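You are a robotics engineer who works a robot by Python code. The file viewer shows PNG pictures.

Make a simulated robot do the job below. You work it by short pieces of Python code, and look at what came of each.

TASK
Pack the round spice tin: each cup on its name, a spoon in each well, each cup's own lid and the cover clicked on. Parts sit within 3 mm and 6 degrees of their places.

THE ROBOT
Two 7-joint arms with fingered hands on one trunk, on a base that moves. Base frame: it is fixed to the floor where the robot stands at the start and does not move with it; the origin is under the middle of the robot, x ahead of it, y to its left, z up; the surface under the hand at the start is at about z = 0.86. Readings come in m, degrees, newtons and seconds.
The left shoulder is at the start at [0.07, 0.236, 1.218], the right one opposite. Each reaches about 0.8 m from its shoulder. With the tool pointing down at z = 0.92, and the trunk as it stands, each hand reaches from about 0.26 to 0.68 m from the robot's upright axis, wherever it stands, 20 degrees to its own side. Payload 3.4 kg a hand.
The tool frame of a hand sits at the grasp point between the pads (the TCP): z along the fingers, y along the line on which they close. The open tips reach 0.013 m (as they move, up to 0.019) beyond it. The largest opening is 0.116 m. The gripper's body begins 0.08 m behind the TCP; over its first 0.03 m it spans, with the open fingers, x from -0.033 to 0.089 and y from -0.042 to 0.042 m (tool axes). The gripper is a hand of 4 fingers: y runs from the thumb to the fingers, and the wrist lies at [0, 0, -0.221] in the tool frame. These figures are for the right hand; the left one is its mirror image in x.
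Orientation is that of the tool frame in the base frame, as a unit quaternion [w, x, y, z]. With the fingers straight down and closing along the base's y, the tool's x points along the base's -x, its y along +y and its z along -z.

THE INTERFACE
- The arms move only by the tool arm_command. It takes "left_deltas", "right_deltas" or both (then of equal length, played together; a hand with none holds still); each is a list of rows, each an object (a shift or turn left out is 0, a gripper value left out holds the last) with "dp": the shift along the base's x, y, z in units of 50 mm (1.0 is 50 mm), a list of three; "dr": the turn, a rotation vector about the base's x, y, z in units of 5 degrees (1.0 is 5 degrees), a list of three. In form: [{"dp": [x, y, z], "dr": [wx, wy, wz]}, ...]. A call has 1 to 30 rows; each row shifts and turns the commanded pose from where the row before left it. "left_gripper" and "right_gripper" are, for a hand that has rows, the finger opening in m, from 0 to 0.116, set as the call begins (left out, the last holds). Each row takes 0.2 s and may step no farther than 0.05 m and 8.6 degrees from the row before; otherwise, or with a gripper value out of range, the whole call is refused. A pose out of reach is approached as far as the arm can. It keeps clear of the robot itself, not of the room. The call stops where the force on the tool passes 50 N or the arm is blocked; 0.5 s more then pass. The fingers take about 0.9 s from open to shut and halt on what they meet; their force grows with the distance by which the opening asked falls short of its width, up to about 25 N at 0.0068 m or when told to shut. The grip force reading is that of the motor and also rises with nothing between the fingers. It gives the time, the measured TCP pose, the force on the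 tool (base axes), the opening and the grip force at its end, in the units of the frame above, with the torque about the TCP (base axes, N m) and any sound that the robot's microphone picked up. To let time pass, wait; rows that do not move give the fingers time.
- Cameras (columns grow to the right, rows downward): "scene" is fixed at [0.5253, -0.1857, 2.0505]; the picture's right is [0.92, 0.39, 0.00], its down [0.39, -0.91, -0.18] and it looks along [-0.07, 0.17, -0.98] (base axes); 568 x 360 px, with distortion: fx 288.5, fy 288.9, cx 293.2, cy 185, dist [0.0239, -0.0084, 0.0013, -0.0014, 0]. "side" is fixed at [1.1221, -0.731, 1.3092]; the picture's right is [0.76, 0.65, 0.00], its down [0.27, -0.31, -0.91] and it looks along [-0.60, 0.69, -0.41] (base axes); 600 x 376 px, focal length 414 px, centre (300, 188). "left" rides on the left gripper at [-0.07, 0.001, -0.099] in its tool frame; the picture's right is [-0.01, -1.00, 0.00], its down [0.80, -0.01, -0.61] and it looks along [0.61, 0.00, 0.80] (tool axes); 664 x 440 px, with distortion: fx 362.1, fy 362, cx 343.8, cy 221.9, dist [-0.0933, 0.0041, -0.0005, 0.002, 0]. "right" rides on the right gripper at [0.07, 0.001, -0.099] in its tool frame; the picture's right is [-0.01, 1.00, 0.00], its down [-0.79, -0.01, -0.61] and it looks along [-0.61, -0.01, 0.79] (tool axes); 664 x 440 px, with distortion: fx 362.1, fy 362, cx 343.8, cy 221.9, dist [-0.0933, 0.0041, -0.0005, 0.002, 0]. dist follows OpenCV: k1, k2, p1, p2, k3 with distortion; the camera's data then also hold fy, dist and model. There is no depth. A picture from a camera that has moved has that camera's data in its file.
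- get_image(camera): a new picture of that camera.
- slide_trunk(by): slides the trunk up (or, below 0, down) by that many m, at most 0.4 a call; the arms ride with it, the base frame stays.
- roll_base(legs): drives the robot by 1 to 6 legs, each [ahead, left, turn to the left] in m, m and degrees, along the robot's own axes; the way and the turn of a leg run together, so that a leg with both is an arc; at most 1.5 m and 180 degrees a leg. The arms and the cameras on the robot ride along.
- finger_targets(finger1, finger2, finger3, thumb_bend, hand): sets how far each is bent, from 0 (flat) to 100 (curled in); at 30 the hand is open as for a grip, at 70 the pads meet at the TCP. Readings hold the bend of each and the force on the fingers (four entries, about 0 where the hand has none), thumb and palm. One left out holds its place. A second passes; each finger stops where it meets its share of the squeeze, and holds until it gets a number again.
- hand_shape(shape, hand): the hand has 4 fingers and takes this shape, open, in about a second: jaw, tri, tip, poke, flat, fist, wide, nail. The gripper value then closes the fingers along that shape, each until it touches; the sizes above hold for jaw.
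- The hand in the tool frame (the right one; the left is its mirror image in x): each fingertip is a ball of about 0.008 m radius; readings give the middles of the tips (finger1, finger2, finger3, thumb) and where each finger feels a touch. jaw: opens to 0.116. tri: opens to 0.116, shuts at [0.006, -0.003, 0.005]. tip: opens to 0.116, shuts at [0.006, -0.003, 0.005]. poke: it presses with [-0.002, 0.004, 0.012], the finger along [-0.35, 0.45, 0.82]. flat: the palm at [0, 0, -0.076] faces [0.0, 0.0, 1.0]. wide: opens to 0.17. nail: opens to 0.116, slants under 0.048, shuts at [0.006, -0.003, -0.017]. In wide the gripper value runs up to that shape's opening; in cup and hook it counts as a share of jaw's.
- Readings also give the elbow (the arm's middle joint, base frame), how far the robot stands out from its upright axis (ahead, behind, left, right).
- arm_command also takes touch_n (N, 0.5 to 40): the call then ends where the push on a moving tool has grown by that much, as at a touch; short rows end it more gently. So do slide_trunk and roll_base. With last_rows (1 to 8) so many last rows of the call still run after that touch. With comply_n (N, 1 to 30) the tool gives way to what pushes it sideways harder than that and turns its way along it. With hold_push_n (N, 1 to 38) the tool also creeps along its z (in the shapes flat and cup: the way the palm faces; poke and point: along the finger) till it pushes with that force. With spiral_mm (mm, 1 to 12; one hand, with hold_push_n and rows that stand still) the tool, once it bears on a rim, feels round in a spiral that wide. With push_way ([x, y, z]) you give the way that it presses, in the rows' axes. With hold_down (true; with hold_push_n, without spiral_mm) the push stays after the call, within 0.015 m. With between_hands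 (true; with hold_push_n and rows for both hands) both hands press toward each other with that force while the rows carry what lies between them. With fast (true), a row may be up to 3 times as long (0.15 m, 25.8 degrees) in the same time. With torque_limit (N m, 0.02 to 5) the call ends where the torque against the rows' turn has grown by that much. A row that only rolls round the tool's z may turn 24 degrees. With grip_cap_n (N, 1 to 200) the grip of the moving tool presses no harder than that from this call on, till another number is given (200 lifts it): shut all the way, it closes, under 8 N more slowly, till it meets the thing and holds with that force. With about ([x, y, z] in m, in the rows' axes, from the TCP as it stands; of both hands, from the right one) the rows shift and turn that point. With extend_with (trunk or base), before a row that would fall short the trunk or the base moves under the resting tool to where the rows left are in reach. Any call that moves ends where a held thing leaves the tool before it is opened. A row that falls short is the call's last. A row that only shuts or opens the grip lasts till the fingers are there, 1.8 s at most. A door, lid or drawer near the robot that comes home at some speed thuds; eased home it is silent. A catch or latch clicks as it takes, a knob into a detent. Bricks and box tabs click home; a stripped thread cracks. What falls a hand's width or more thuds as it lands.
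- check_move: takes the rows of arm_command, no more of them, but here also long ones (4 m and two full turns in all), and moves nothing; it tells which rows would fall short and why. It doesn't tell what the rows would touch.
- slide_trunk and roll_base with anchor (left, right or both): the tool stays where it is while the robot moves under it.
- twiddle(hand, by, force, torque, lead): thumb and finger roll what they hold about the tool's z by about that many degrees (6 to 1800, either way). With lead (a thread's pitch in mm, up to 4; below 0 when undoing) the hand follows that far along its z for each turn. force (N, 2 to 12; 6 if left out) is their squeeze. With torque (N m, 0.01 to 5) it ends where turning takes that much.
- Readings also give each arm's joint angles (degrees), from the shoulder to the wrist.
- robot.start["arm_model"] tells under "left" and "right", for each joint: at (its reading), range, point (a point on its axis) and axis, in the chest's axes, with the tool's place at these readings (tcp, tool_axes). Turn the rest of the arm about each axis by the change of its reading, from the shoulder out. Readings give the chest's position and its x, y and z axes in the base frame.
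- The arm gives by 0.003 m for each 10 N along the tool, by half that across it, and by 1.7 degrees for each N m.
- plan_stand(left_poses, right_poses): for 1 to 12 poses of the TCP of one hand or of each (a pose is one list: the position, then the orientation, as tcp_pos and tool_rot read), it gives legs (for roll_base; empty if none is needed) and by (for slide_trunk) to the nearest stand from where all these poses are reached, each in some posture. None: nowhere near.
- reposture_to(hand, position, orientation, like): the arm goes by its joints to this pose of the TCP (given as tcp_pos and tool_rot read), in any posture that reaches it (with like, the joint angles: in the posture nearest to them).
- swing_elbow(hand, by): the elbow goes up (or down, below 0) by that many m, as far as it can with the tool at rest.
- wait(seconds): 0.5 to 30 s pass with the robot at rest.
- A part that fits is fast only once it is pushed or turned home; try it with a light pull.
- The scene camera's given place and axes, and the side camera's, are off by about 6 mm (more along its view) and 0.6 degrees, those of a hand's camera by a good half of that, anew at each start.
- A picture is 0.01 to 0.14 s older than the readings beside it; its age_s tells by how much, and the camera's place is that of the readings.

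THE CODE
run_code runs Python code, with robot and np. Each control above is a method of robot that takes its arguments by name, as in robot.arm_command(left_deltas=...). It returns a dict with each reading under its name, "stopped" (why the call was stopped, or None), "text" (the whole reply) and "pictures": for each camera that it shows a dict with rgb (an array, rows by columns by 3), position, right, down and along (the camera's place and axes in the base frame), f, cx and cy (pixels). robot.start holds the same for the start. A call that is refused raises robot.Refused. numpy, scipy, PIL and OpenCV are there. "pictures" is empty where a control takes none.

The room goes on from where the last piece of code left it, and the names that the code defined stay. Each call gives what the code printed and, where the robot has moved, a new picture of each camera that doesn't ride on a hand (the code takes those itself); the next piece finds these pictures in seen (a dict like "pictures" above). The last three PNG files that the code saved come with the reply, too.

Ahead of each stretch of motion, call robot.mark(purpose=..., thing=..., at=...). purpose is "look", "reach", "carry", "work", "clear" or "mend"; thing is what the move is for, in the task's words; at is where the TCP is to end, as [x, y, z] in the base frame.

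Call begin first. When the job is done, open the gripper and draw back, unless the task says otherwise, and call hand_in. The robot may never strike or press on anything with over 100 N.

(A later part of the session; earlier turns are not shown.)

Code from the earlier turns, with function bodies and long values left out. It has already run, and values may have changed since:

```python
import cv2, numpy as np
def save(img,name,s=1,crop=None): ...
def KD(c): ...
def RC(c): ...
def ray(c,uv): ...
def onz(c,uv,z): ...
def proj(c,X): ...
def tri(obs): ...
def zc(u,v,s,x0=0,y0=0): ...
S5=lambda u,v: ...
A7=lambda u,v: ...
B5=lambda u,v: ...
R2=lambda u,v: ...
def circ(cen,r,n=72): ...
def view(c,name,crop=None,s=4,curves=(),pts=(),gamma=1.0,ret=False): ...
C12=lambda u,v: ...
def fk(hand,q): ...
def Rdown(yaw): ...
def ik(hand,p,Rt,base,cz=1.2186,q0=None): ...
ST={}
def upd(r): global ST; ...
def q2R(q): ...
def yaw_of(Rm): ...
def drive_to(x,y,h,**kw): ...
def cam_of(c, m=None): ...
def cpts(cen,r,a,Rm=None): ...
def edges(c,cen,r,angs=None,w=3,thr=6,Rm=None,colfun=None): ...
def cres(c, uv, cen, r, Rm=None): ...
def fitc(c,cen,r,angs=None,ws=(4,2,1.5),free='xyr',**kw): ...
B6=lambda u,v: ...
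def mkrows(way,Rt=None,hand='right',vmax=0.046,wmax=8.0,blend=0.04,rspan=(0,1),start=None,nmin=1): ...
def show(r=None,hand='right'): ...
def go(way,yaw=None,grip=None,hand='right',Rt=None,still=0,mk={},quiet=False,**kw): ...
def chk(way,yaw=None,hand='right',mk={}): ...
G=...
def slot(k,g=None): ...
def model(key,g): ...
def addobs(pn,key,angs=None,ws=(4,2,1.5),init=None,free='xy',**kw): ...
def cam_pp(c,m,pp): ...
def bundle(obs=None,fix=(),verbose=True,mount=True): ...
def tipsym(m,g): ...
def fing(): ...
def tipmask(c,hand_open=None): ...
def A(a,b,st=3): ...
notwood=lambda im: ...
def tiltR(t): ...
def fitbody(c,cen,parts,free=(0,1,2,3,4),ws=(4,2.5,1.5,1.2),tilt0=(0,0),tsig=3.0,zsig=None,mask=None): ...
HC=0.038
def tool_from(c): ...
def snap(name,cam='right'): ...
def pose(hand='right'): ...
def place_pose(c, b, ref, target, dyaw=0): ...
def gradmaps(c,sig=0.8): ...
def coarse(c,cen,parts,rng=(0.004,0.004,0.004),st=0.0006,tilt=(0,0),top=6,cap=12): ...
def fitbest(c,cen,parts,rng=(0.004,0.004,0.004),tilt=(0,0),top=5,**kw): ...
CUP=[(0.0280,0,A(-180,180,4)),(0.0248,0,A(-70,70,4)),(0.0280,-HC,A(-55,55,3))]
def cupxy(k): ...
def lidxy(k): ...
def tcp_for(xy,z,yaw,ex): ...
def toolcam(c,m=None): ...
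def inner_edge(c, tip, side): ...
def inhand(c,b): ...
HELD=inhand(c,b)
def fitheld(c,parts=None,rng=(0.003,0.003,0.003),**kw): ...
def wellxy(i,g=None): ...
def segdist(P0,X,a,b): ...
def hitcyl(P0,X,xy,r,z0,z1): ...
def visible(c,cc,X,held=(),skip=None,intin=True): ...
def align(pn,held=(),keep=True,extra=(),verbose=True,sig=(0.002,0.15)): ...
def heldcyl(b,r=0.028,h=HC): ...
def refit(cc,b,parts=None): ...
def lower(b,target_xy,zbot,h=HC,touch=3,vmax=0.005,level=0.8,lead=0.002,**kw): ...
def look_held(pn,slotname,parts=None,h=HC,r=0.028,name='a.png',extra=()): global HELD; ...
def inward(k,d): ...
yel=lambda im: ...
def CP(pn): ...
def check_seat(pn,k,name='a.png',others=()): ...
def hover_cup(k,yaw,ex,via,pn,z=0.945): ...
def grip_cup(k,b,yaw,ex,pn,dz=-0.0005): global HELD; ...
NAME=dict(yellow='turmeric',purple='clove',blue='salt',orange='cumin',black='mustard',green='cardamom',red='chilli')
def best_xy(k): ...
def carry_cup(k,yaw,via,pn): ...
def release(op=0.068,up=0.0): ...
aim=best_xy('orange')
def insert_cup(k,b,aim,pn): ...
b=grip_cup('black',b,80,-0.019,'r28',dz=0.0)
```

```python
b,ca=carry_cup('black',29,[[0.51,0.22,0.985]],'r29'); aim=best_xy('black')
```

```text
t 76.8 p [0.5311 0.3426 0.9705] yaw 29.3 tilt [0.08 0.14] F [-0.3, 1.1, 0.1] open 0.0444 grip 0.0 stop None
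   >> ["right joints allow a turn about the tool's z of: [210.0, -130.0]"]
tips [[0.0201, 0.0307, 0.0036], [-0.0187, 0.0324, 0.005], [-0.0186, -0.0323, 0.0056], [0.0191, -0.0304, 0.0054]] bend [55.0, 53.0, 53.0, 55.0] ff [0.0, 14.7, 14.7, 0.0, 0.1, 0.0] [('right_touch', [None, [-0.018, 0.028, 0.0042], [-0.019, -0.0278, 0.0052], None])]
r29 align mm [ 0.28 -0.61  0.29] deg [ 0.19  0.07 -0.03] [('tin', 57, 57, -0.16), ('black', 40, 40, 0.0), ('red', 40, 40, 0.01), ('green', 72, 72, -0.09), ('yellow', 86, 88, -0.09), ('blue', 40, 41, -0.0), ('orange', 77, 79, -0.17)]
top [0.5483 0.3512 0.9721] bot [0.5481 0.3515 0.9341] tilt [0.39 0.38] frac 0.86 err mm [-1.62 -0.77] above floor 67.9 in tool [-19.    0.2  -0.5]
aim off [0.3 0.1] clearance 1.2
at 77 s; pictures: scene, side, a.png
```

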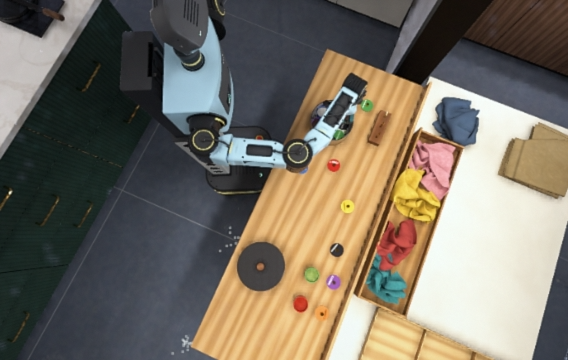

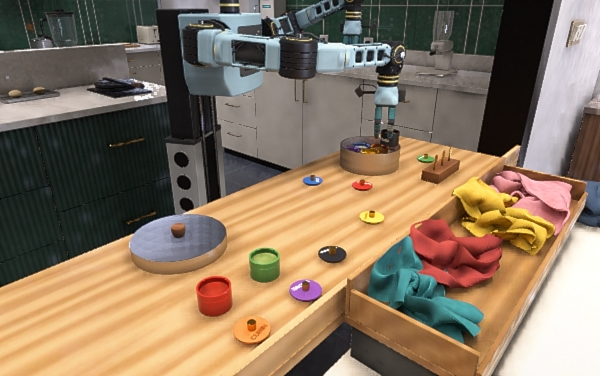

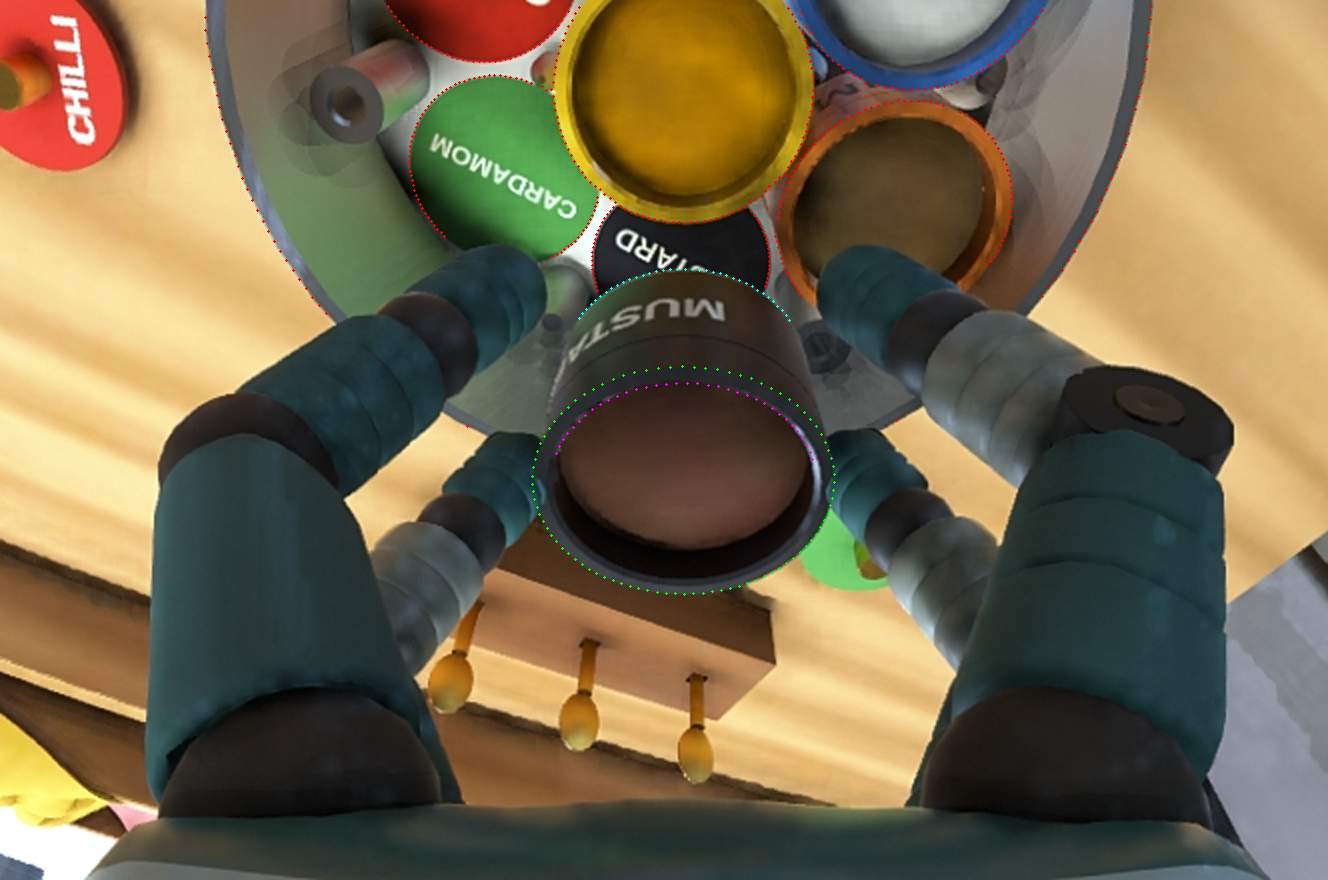

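```python
b,ca=insert_cup('black',b,aim,'r30')
```

```text
shift [  1.9   0.9 -23.2] tilt 0.54
t 79.3 p [0.5361 0.3436 0.947 ] yaw 29.2 tilt [0.16 0.28] F [0.2, -0.8, -1.0] open 0.0443 grip 0.0 stop None
   >> ["right joints allow a turn about the tool's z of: [210.0, -130.0]"]
r30 align mm [ 0.2  -0.38  1.  ] deg [0.26 0.12 0.08] [('tin', 51, 57, -0.09), ('black', 31, 31, 0.13), ('red', 35, 35, 0.09), ('green', 63, 65, -0.07), ('yellow', 84, 84, -0.1), ('blue', 41, 42, 0.03), ('orange', 72, 74, -0.19)]
top [0.5512 0.3529 0.9494] bot [0.5508 0.3532 0.9114] tilt [0.36 0.6 ] frac 0.84 err mm [0.81 0.8 ] above floor 45.2 in tool [-18.9   0.1  -0.6]
shift [ -0.8  -0.8 -28.7] tilt 0.7
t 81.1 p [0.5327 0.3446 0.9186] yaw 29.2 tilt [0.08 0.14] F [0.1, -0.3, -0.2] open 0.0442 grip 0.0 stop None
   >> ["right joints allow a turn about the tool's z of: [210.0, -130.0]"]
r30b align mm [ 0.6  -0.08 -0.54] deg [ 0.24  0.05 -0.01] [('tin', 66, 66, -0.09), ('black', 8, 8, 0.19), ('red', 38, 38, 0.16), ('green', 50, 51, 0.0), ('yellow', 78, 79, -0.1), ('blue', 44, 48, 0.08), ('orange', 54, 65, -0.01)]
top [0.5502 0.3527 0.9204] bot [0.5499 0.3529 0.8824] tilt [0.44 0.59] frac 0.70 err mm [-0.14  0.58] above floor 16.2 in tool [-18.9   0.2  -0.7]
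tips [[0.0201, 0.0307, 0.0036], [-0.0187, 0.0324, 0.005], [-0.0186, -0.0323, 0.0056], [0.0191, -0.0304, 0.0054]] bend [55.0, 53.0, 53.0, 55.0] ff [0.0, 21.8, 21.8, 0.0, 0.0, 0.0] [('right_touch', [None, [-0.0181, 0.0272, 0.0049], [-0.0181, -0.0281, 0.0055], None])]
at 81 s; pictures: scene, side, a.png, b.png
```

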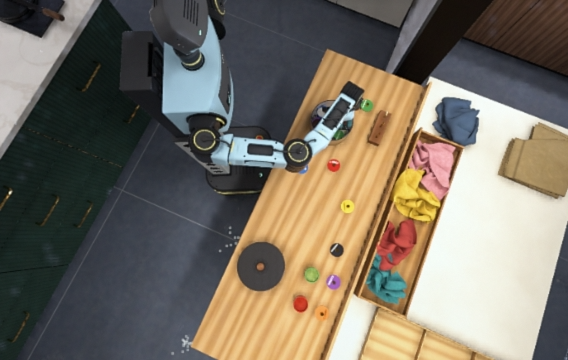

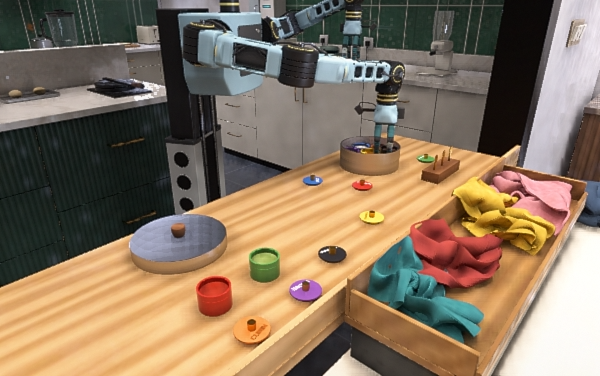

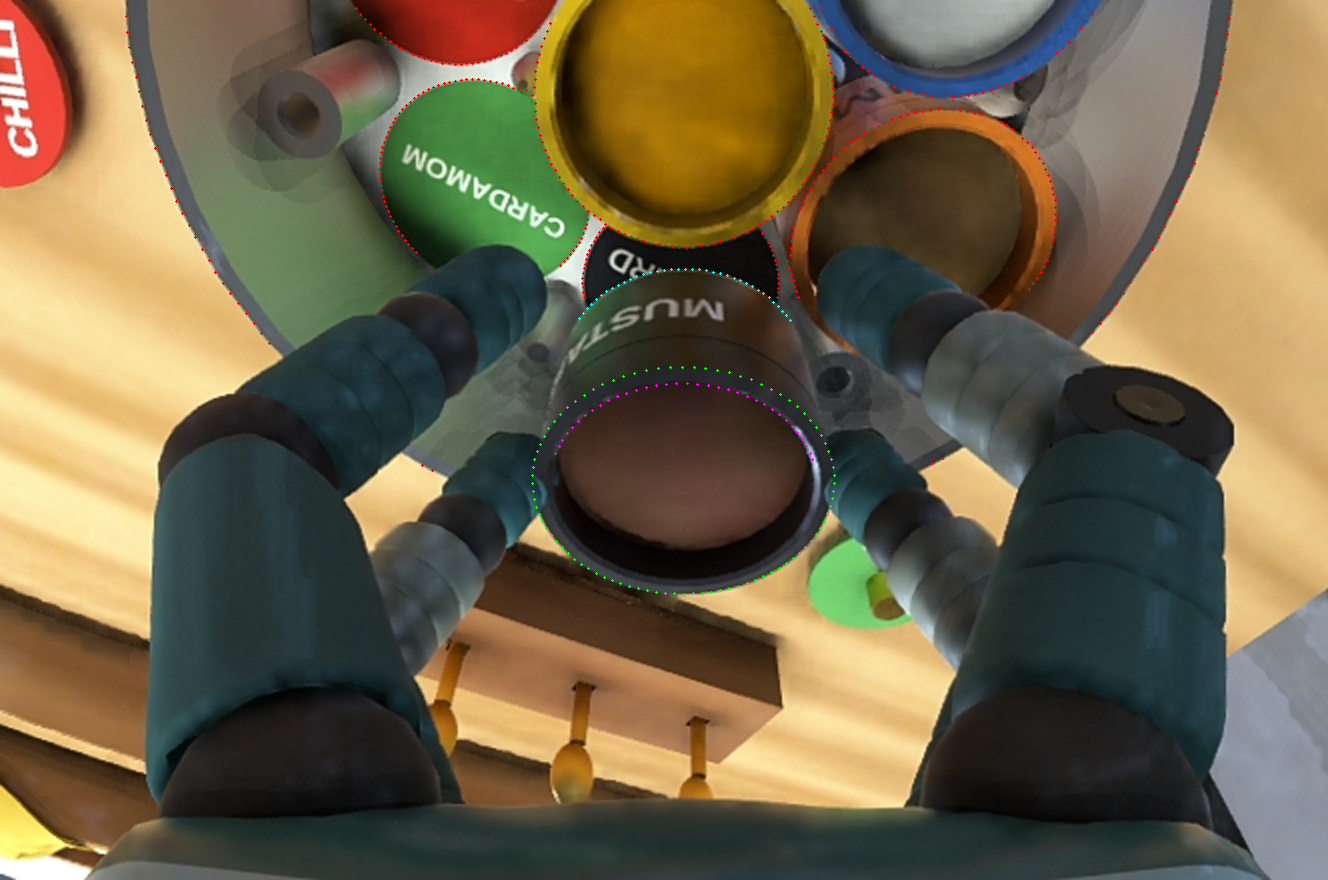

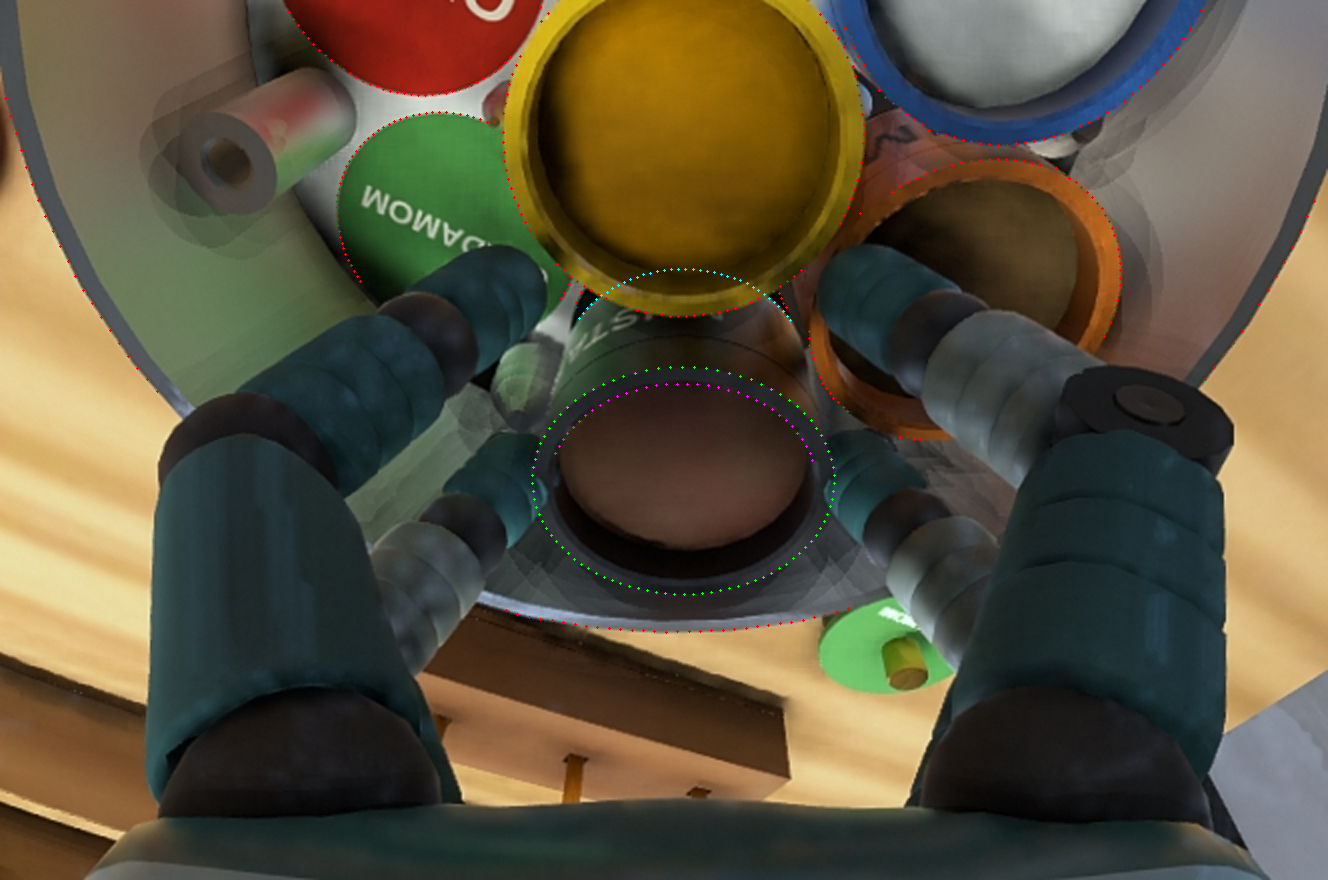

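```python
robot.mark(purpose='clear',thing='the mustard cup',at=(pose()[0]+[0,0,0.055]).tolist())
release(0.070,0.0)
ca=check_seat('r31','black',others=('yellow',))
G['cx_green'],G['cy_green']=0.657,-0.283; G['cx_red'],G['cy_red']=0.659,-0.399
base=(0.116,0.085,25.7); q0=[82,40,-87,80,85,-87,-40]
T=[('cupG',tcp_for(cupxy('green'),0.9,-31,-0.019),-31),('cupR',tcp_for(cupxy('red'),0.9,20,0.019),20),('slotG',tcp_for(slot('green'),0.92,-31,-0.019),-31),('slotR',tcp_for(slot('red'),0.92,89,0.019),89),
 ('lidO',tcp_for([0.752,-0.403],0.875,-30,-0.019),-30),('lidP',tcp_for([0.752,-0.277],0.875,-20,-0.019),-20),('slotO',tcp_for(slot('orange'),0.915,60,-0.019),60),('slotK',tcp_for(slot('black'),0.915,40,-0.019),40),('lidB',tcp_for(lidxy('blue'),0.875,30,0.019),30),('cover',np.array([0.46,-0.333,0.9]),0)]
for n,p,y in T:
    print(n,[(np.round(q).astype(int).tolist(),round(float(e),1)) for q,e in [ik('right',[p[0],p[1],z],Rdown(y),base,q0=q0) for z in (p[2],0.975)]])
```

```text
t 83.9 p [0.5327 0.3446 0.9188] yaw 29.2 tilt [0.08 0.14] F [0.0, -0.2, 0.4] open 0.0702 grip 0.1 stop None
r31 align mm [ 0.57 -0.07 -0.61] deg [ 0.23  0.02 -0.02] [('tin', 64, 66, -0.1), ('red', 38, 38, 0.22), ('green', 63, 63, -0.09), ('yellow', 87, 87, -0.08), ('blue', 46, 48, 0.01), ('orange', 76, 79, -0.08), ('black', 20, 61, 0.38)]
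black top [0.5488 0.3522 0.9059] off mm [-0.9 -0. ] h 39.7 tilt [ 0.6 -0.3] [(86, 120, -0.07), (27, 35, 0.31)]
yellow top [0.4997 0.3252 0.9061] off mm [0.2 1.2] h 39.9 tilt [-0.3  0.5] [(91, 120, 0.0), (18, 35, -0.46)]
cupG [([77, 103, -97, 101, 89, -71, -35], 0.0), ([83, 107, -89, 104, 91, -85, -36], 0.0)]
cupR [([78, 98, -98, 71, 98, -71, -112], 0.0), ([83, 101, -89, 75, 93, -85, -111], 0.0)]
slotG [([79, 10, -90, 79, 79, -86, 36], 0.0), ([84, 10, -87, 81, 84, -91, 37], 0.0)]
slotR [([81, 13, -93, 90, 81, -85, -76], 0.0), ([85, 14, -89, 91, 86, -90, -76], 0.0)]
lidO [([67, 80, -90, 45, 104, -71, -72], 0.0), ([82, 86, -86, 53, 92, -87, -68], 0.0)]
lidP [([72, 83, -93, 72, 94, -70, -55], 0.0), ([82, 87, -86, 78, 90, -87, -54], 0.0)]
slotO [([79, -5, -92, 65, 81, -85, -54], 0.0), ([85, -4, -88, 68, 85, -90, -53], 0.0)]
slotK [([79, 1, -91, 66, 81, -85, -39], 0.0), ([85, 2, -88, 68, 85, -90, -38], 0.0)]
lidB [([71, 48, -96, 127, 68, -82, -14], 0.0), ([82, 50, -87, 132, 84, -91, -12], 0.0)]
cover [([69, 140, -104, 127, 87, -59, -79], 0.0), ([72, 145, -90, 129, 95, -74, -81], 8.0)]
at 84 s; pictures: scene, side, a.png
```

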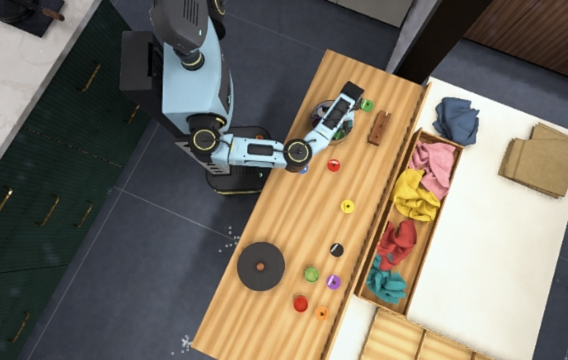

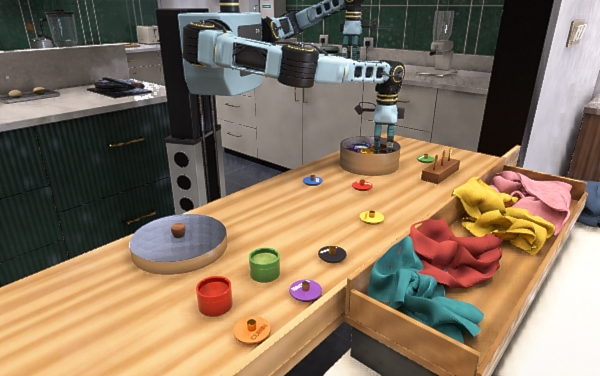

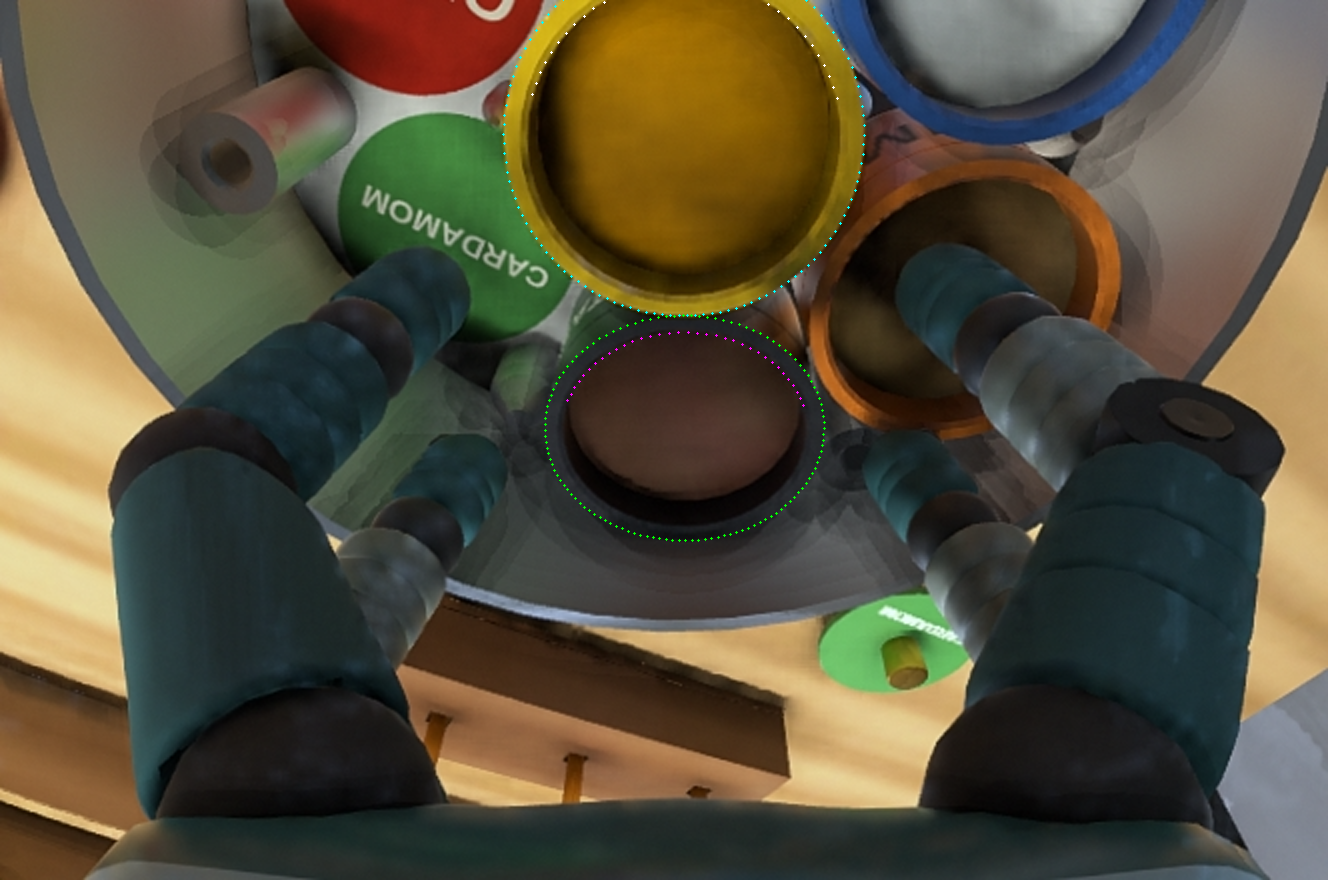

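```python
p,_=pose()
go([[p[0],p[1],0.98]])
robot.mark(purpose='reach',thing='the cardamom cup',at=[0.64,-0.273,0.90])
r=drive_to(0.09,0.09,25.7); show(r); print(ST['robot x, y, heading'])
c=snap('r32'); view(cam_of(c),'a.png',None,2)
```

```text
t 84.8 p [0.5338 0.3439 0.9794] yaw 29.3 tilt [0.25 0.42] F [-0.6, 0.7, 0.5] open 0.0703 grip 0.0 stop None
   >> ["right joints allow a turn about the tool's z of: [210.0, -130.0]"]
t 86.8 p [0.6016 0.2825 0.9794] yaw 29.3 tilt [0.16 0.28] F [0.3, 0.1, -0.2] open 0.0703 grip 0.0 stop None
[0.0901, 0.0866, 25.7]
at 87 s; pictures: scene, side, a.png
```

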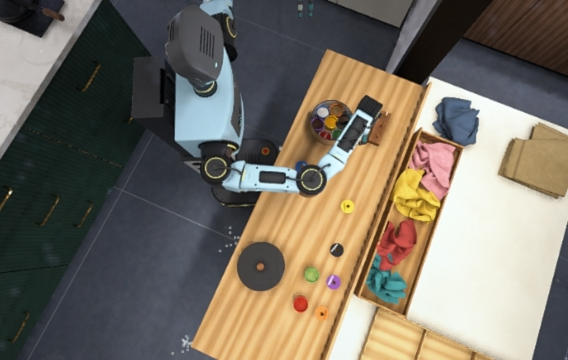

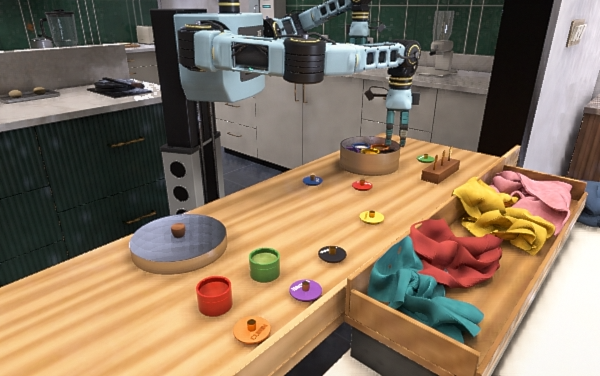

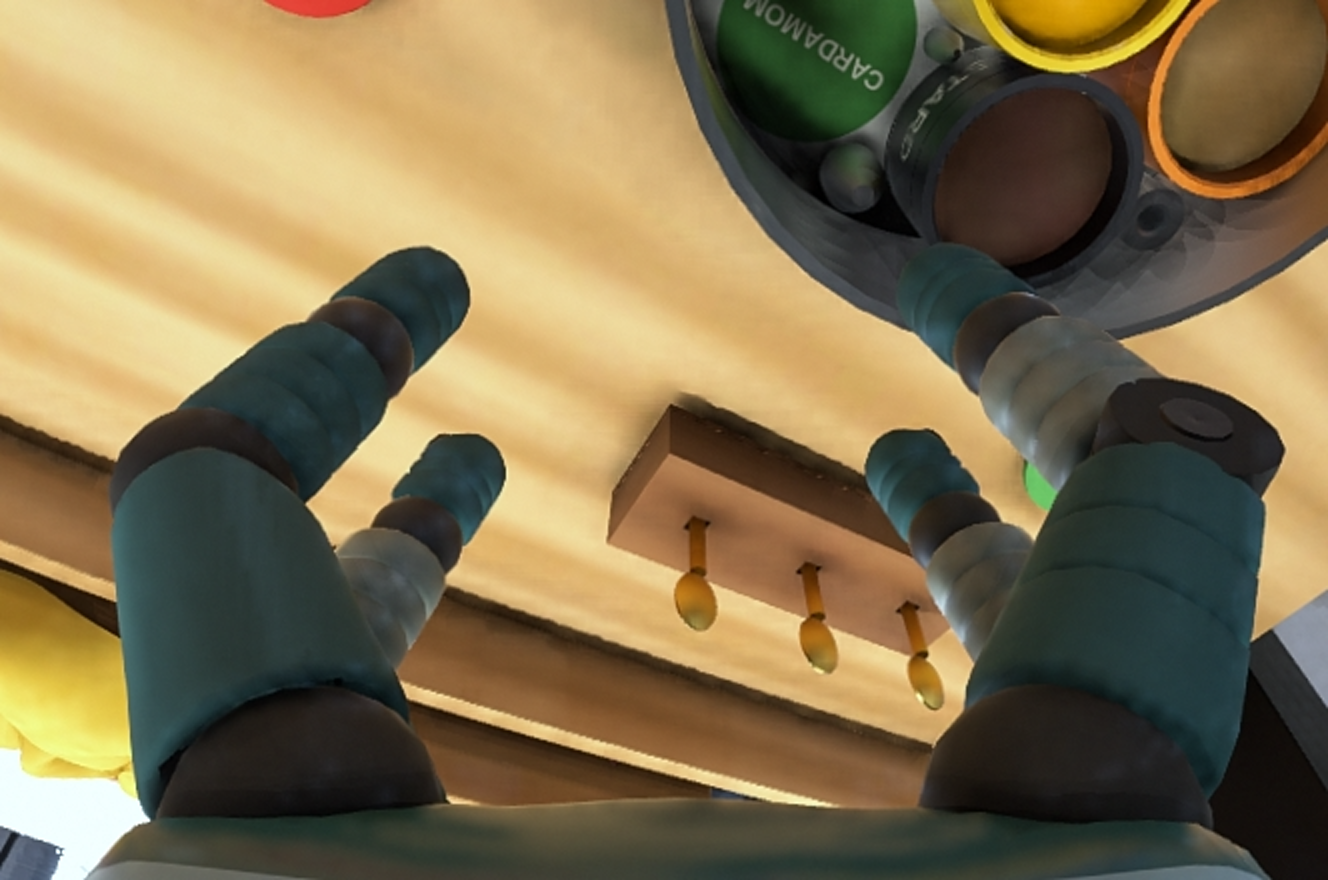

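```python
def hover_cup(k,yaw,ex,via,pn,z=0.945):
    p,_=pose(); tg=tcp_for(cupxy(k),z,yaw,ex)
    robot.mark(purpose='reach',thing='the %s cup'%NAME[k],at=[tg[0],tg[1],0.898])
    way=([[p[0],p[1],0.975]] if p[2]<0.96 else [])+via+[tg]
    rows=mkrows(way,Rdown(yaw),rspan=(0.15,0.95)); t=robot.check_move(right_deltas=rows[:30])['text']
    if not t.startswith('every row'): print(t); raise RuntimeError('reach')
    go(way,yaw,grip=None,mk=dict(rspan=(0.15,0.95))); print(ST['right_joint angles'])
    c=snap(pn); cc=cam_of(c)
    b=fitbest(cc,np.r_[cupxy(k),0.900],CUP,rng=(0.009,0.009,0.0012),top=8); print(b['top'],np.degrees(b['tilt']).round(1),b['q'],'%.2f'%b['frac'])
    view(cc,'a.png',None,1.5,curves=b['cv']); return b
b=hover_cup('green',-20,-0.019,[[0.63,-0.12,0.975]],'r33')
b=grip_cup('green',b,-20,-0.019,'r34',dz=0.0)
```

```text
t 90.8 p [ 0.6386 -0.2768  0.9425] yaw -19.9 tilt [0.36 0.05] F [-0.1, 0.3, -1.2] open 0.0703 grip 0.0 stop None
   >> ["right joints allow a turn about the tool's z of: [220.0, -120.0]"]
[79.2, 102.0, -90.5, 96.7, 91.0, -78.4, -49.8]
[ 0.6596 -0.2878  0.9001] [ 0.1 -0.1] [(90, 90, -0.0), (27, 35, 0.0), (37, 37, -0.0)] 0.95
t 91.9 p [ 0.6431 -0.278   0.8991] yaw -20.0 tilt [-0.11  0.02] F [-1.2, 0.5, -0.6] open 0.0764 grip 0.1 stop None
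   >> ["right joints allow a turn about the tool's z of: [220.0, -120.0]"]
in tool [-18.9  -2.   -0.1] 0.91
t 93.1 p [ 0.643  -0.2792  0.8994] yaw -20.0 tilt [-0.11  0.02] F [0.7, 0.2, 0.2] open 0.0447 grip 0.1 stop None
tips [[0.0191, 0.0255, 0.0039], [-0.019, 0.034, 0.0049], [-0.0192, -0.0346, 0.0053], [0.0181, -0.0281, 0.003]] bend [58.0, 52.0, 52.0, 55.0] ff [0.0, 2.4, 2.5, 0.0, 0.0, 0.0] [('right_touch', [None, [-0.0188, 0.0272, 0.0055], [-0.0181, -0.0271, 0.005], None])]
held [-18.2   0.4   0.3] [ 0.  -0.2] 0.83
at 93 s; pictures: scene, side, a.png, b.png, c.png
```

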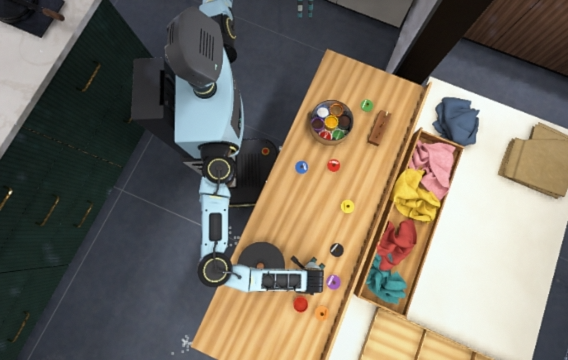

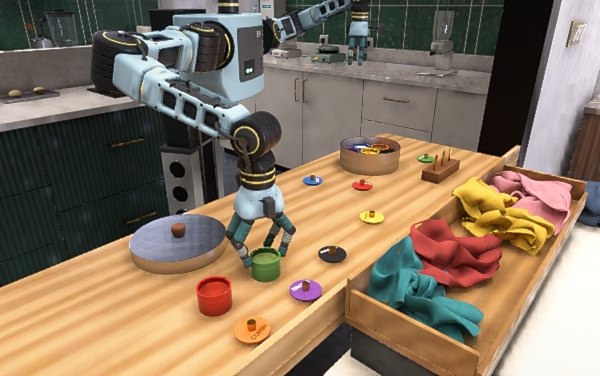

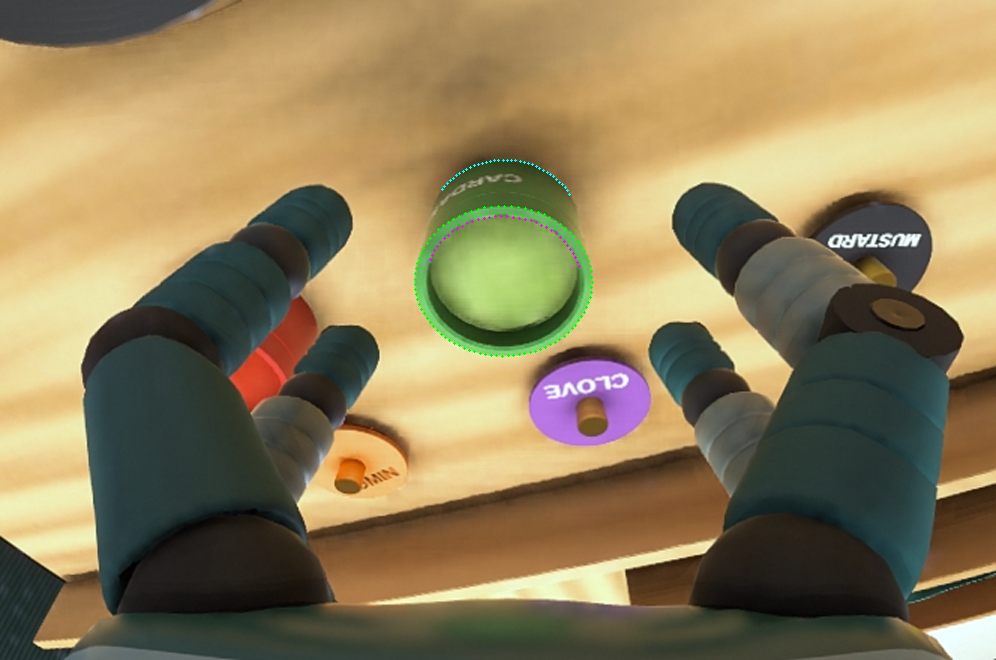

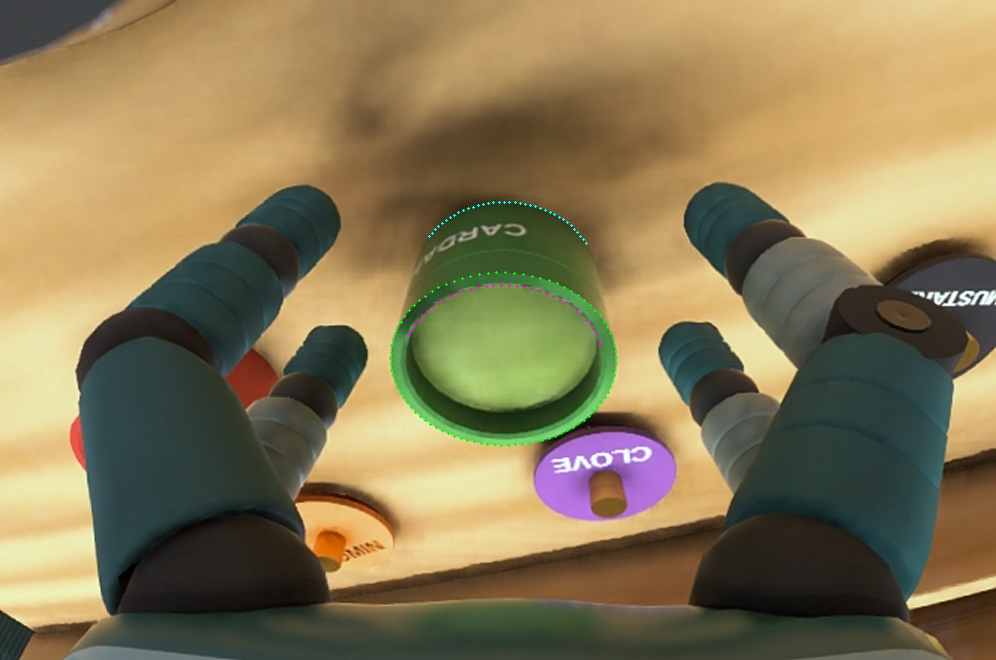

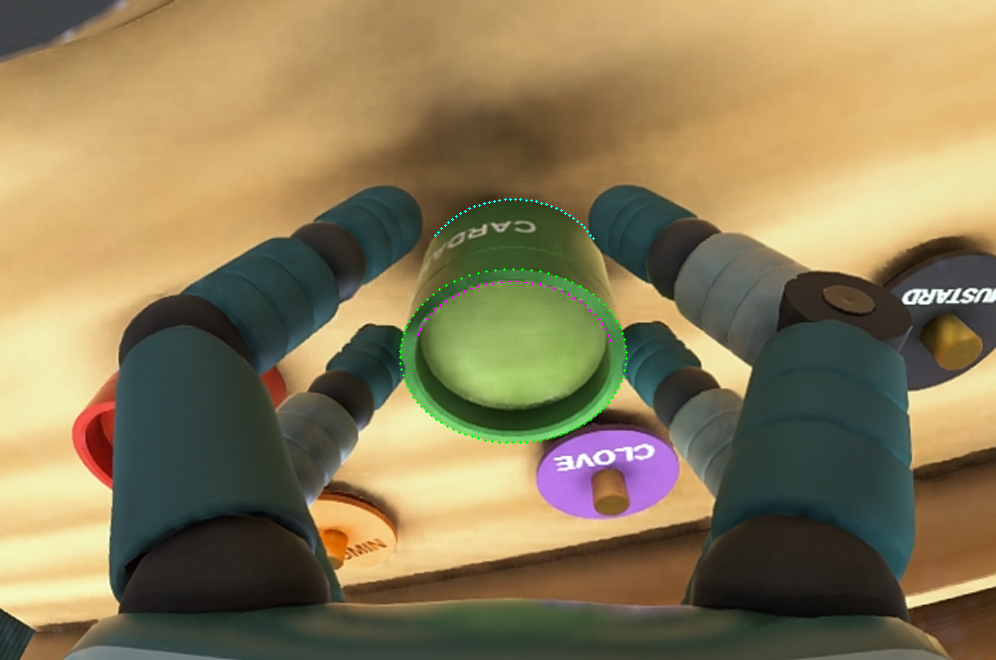

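```python
G['cx_red'],G['cy_red']=0.661,-0.404
b,ca=carry_cup('green',-31,[[0.56,0.18,0.985]],'r35'); aim=best_xy('green')
```

```text
t 98.0 p [0.5336 0.304  0.9705] yaw -31.1 tilt [ 0.16 -0.28] F [-0.4, 0.6, -0.5] open 0.0454 grip 0.1 stop None
   >> ["right joints allow a turn about the tool's z of: [140.0, -200.0]"]
tips [[0.0192, 0.0294, 0.0042], [-0.0191, 0.0317, 0.0051], [-0.0194, -0.0317, 0.0047], [0.0187, -0.0295, 0.0039]] bend [55.0, 53.0, 53.0, 54.0] ff [0.0, 14.6, 14.5, 0.0, 0.0, 0.0] [('right_touch', [None, [-0.0191, 0.0261, 0.0053], [-0.0193, -0.0273, 0.0048], None])]
r35 align mm [ 0.97 -1.45  0.82] deg [ 0.14 -0.02 -0.05] [('tin', 57, 57, -0.14), ('red', 53, 55, 0.01), ('green', 36, 36, -0.1), ('yellow', 76, 78, -0.14), ('purple', 14, 39, 0.79), ('orange', 38, 39, 0.08), ('black', 66, 72, 0.0)]
top [0.5486 0.2938 0.9707] bot [0.5486 0.2937 0.9327] tilt [-0.15  0.  ] frac 0.85 err mm [-0.51 -0.98] above floor 66.5 in tool [-18.4   0.6   0.6]
aim off [0. 0.] clearance 1.5
at 98 s; pictures: scene, side, a.png
```

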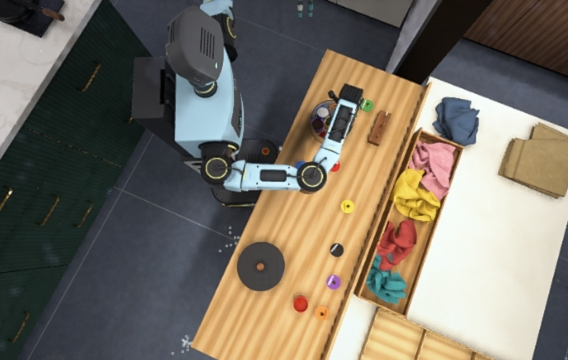

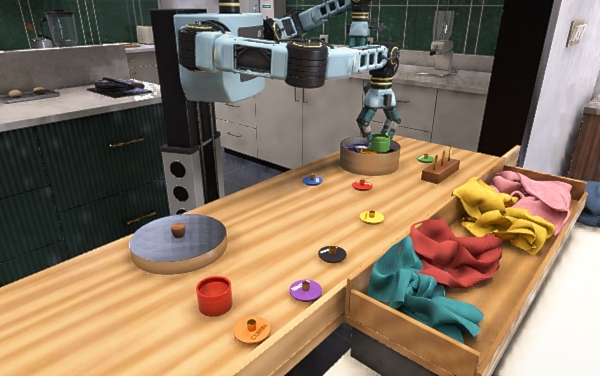

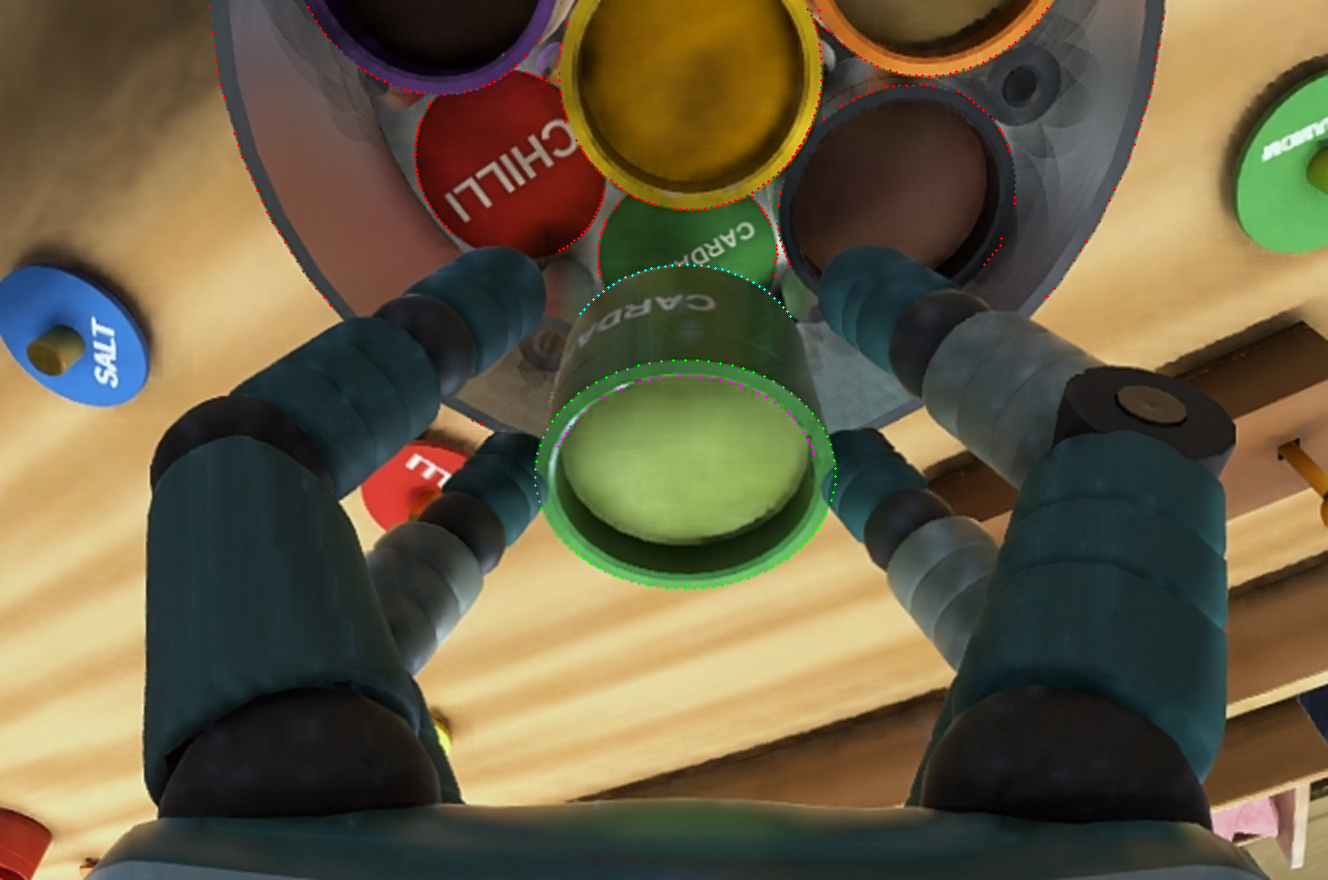

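```python
aim=slot('green')+0.0004*np.array([0.87,0.49])
b,ca=insert_cup('green',b,aim,'r36')
```

```text
shift [  0.9   1.2 -21.8] tilt 0.15
t 99.7 p [0.5352 0.3039 0.9487] yaw -31.1 tilt [ 0.13 -0.39] F [0.2, 0.1, -0.6] open 0.0455 grip 0.0 stop None
   >> ["right joints allow a turn about the tool's z of: [140.0, -200.0]"]
r36 align mm [ 0.29 -0.12  1.15] deg [ 0.15  0.01 -0.06] [('tin', 56, 56, -0.13), ('red', 43, 49, 0.01), ('green', 28, 28, -0.1), ('yellow', 79, 80, -0.13), ('purple', 19, 32, 0.4), ('orange', 39, 39, 0.09), ('black', 60, 67, 0.02)]
top [0.5505 0.2942 0.9496] bot [0.5504 0.2941 0.9116] tilt [-0.15  0.13] frac 0.90 err mm [ 0.99 -0.73] above floor 45.4 in tool [-18.3   0.5   0.5]
shift [ -1.    0.7 -30.1] tilt 0.2
t 102.0 p [0.5326 0.3065 0.9183] yaw -31.1 tilt [ 0.13 -0.39] F [0.0, -0.5, -0.5] open 0.0453 grip 0.0 stop None
   >> ["right joints allow a turn about the tool's z of: [140.0, -200.0]"]
r36b align mm [ 0.32 -0.17  0.74] deg [ 0.05  0.06 -0.01] [('tin', 69, 69, -0.06), ('red', 23, 25, 0.19), ('yellow', 73, 74, -0.14), ('purple', 13, 26, 0.41), ('orange', 49, 49, 0.05), ('black', 55, 57, -0.08)]
top [0.5486 0.2962 0.92  ] bot [0.5485 0.2962 0.882 ] tilt [-0.04  0.06] frac 0.83 err mm [-0.89  1.31] above floor 15.8 in tool [-18.2   0.7   0.2]
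tips [[0.0192, 0.0294, 0.0042], [-0.0191, 0.0317, 0.0051], [-0.0194, -0.0317, 0.0047], [0.0187, -0.0295, 0.0039]] bend [55.0, 53.0, 54.0, 54.0] ff [0.0, 22.8, 22.4, 0.0, 0.0, 0.0] [('right_touch', [None, [-0.0183, 0.0279, 0.0051], [-0.0182, -0.0271, 0.0051], None])]
at 102 s; pictures: scene, side, a.png, b.png
```

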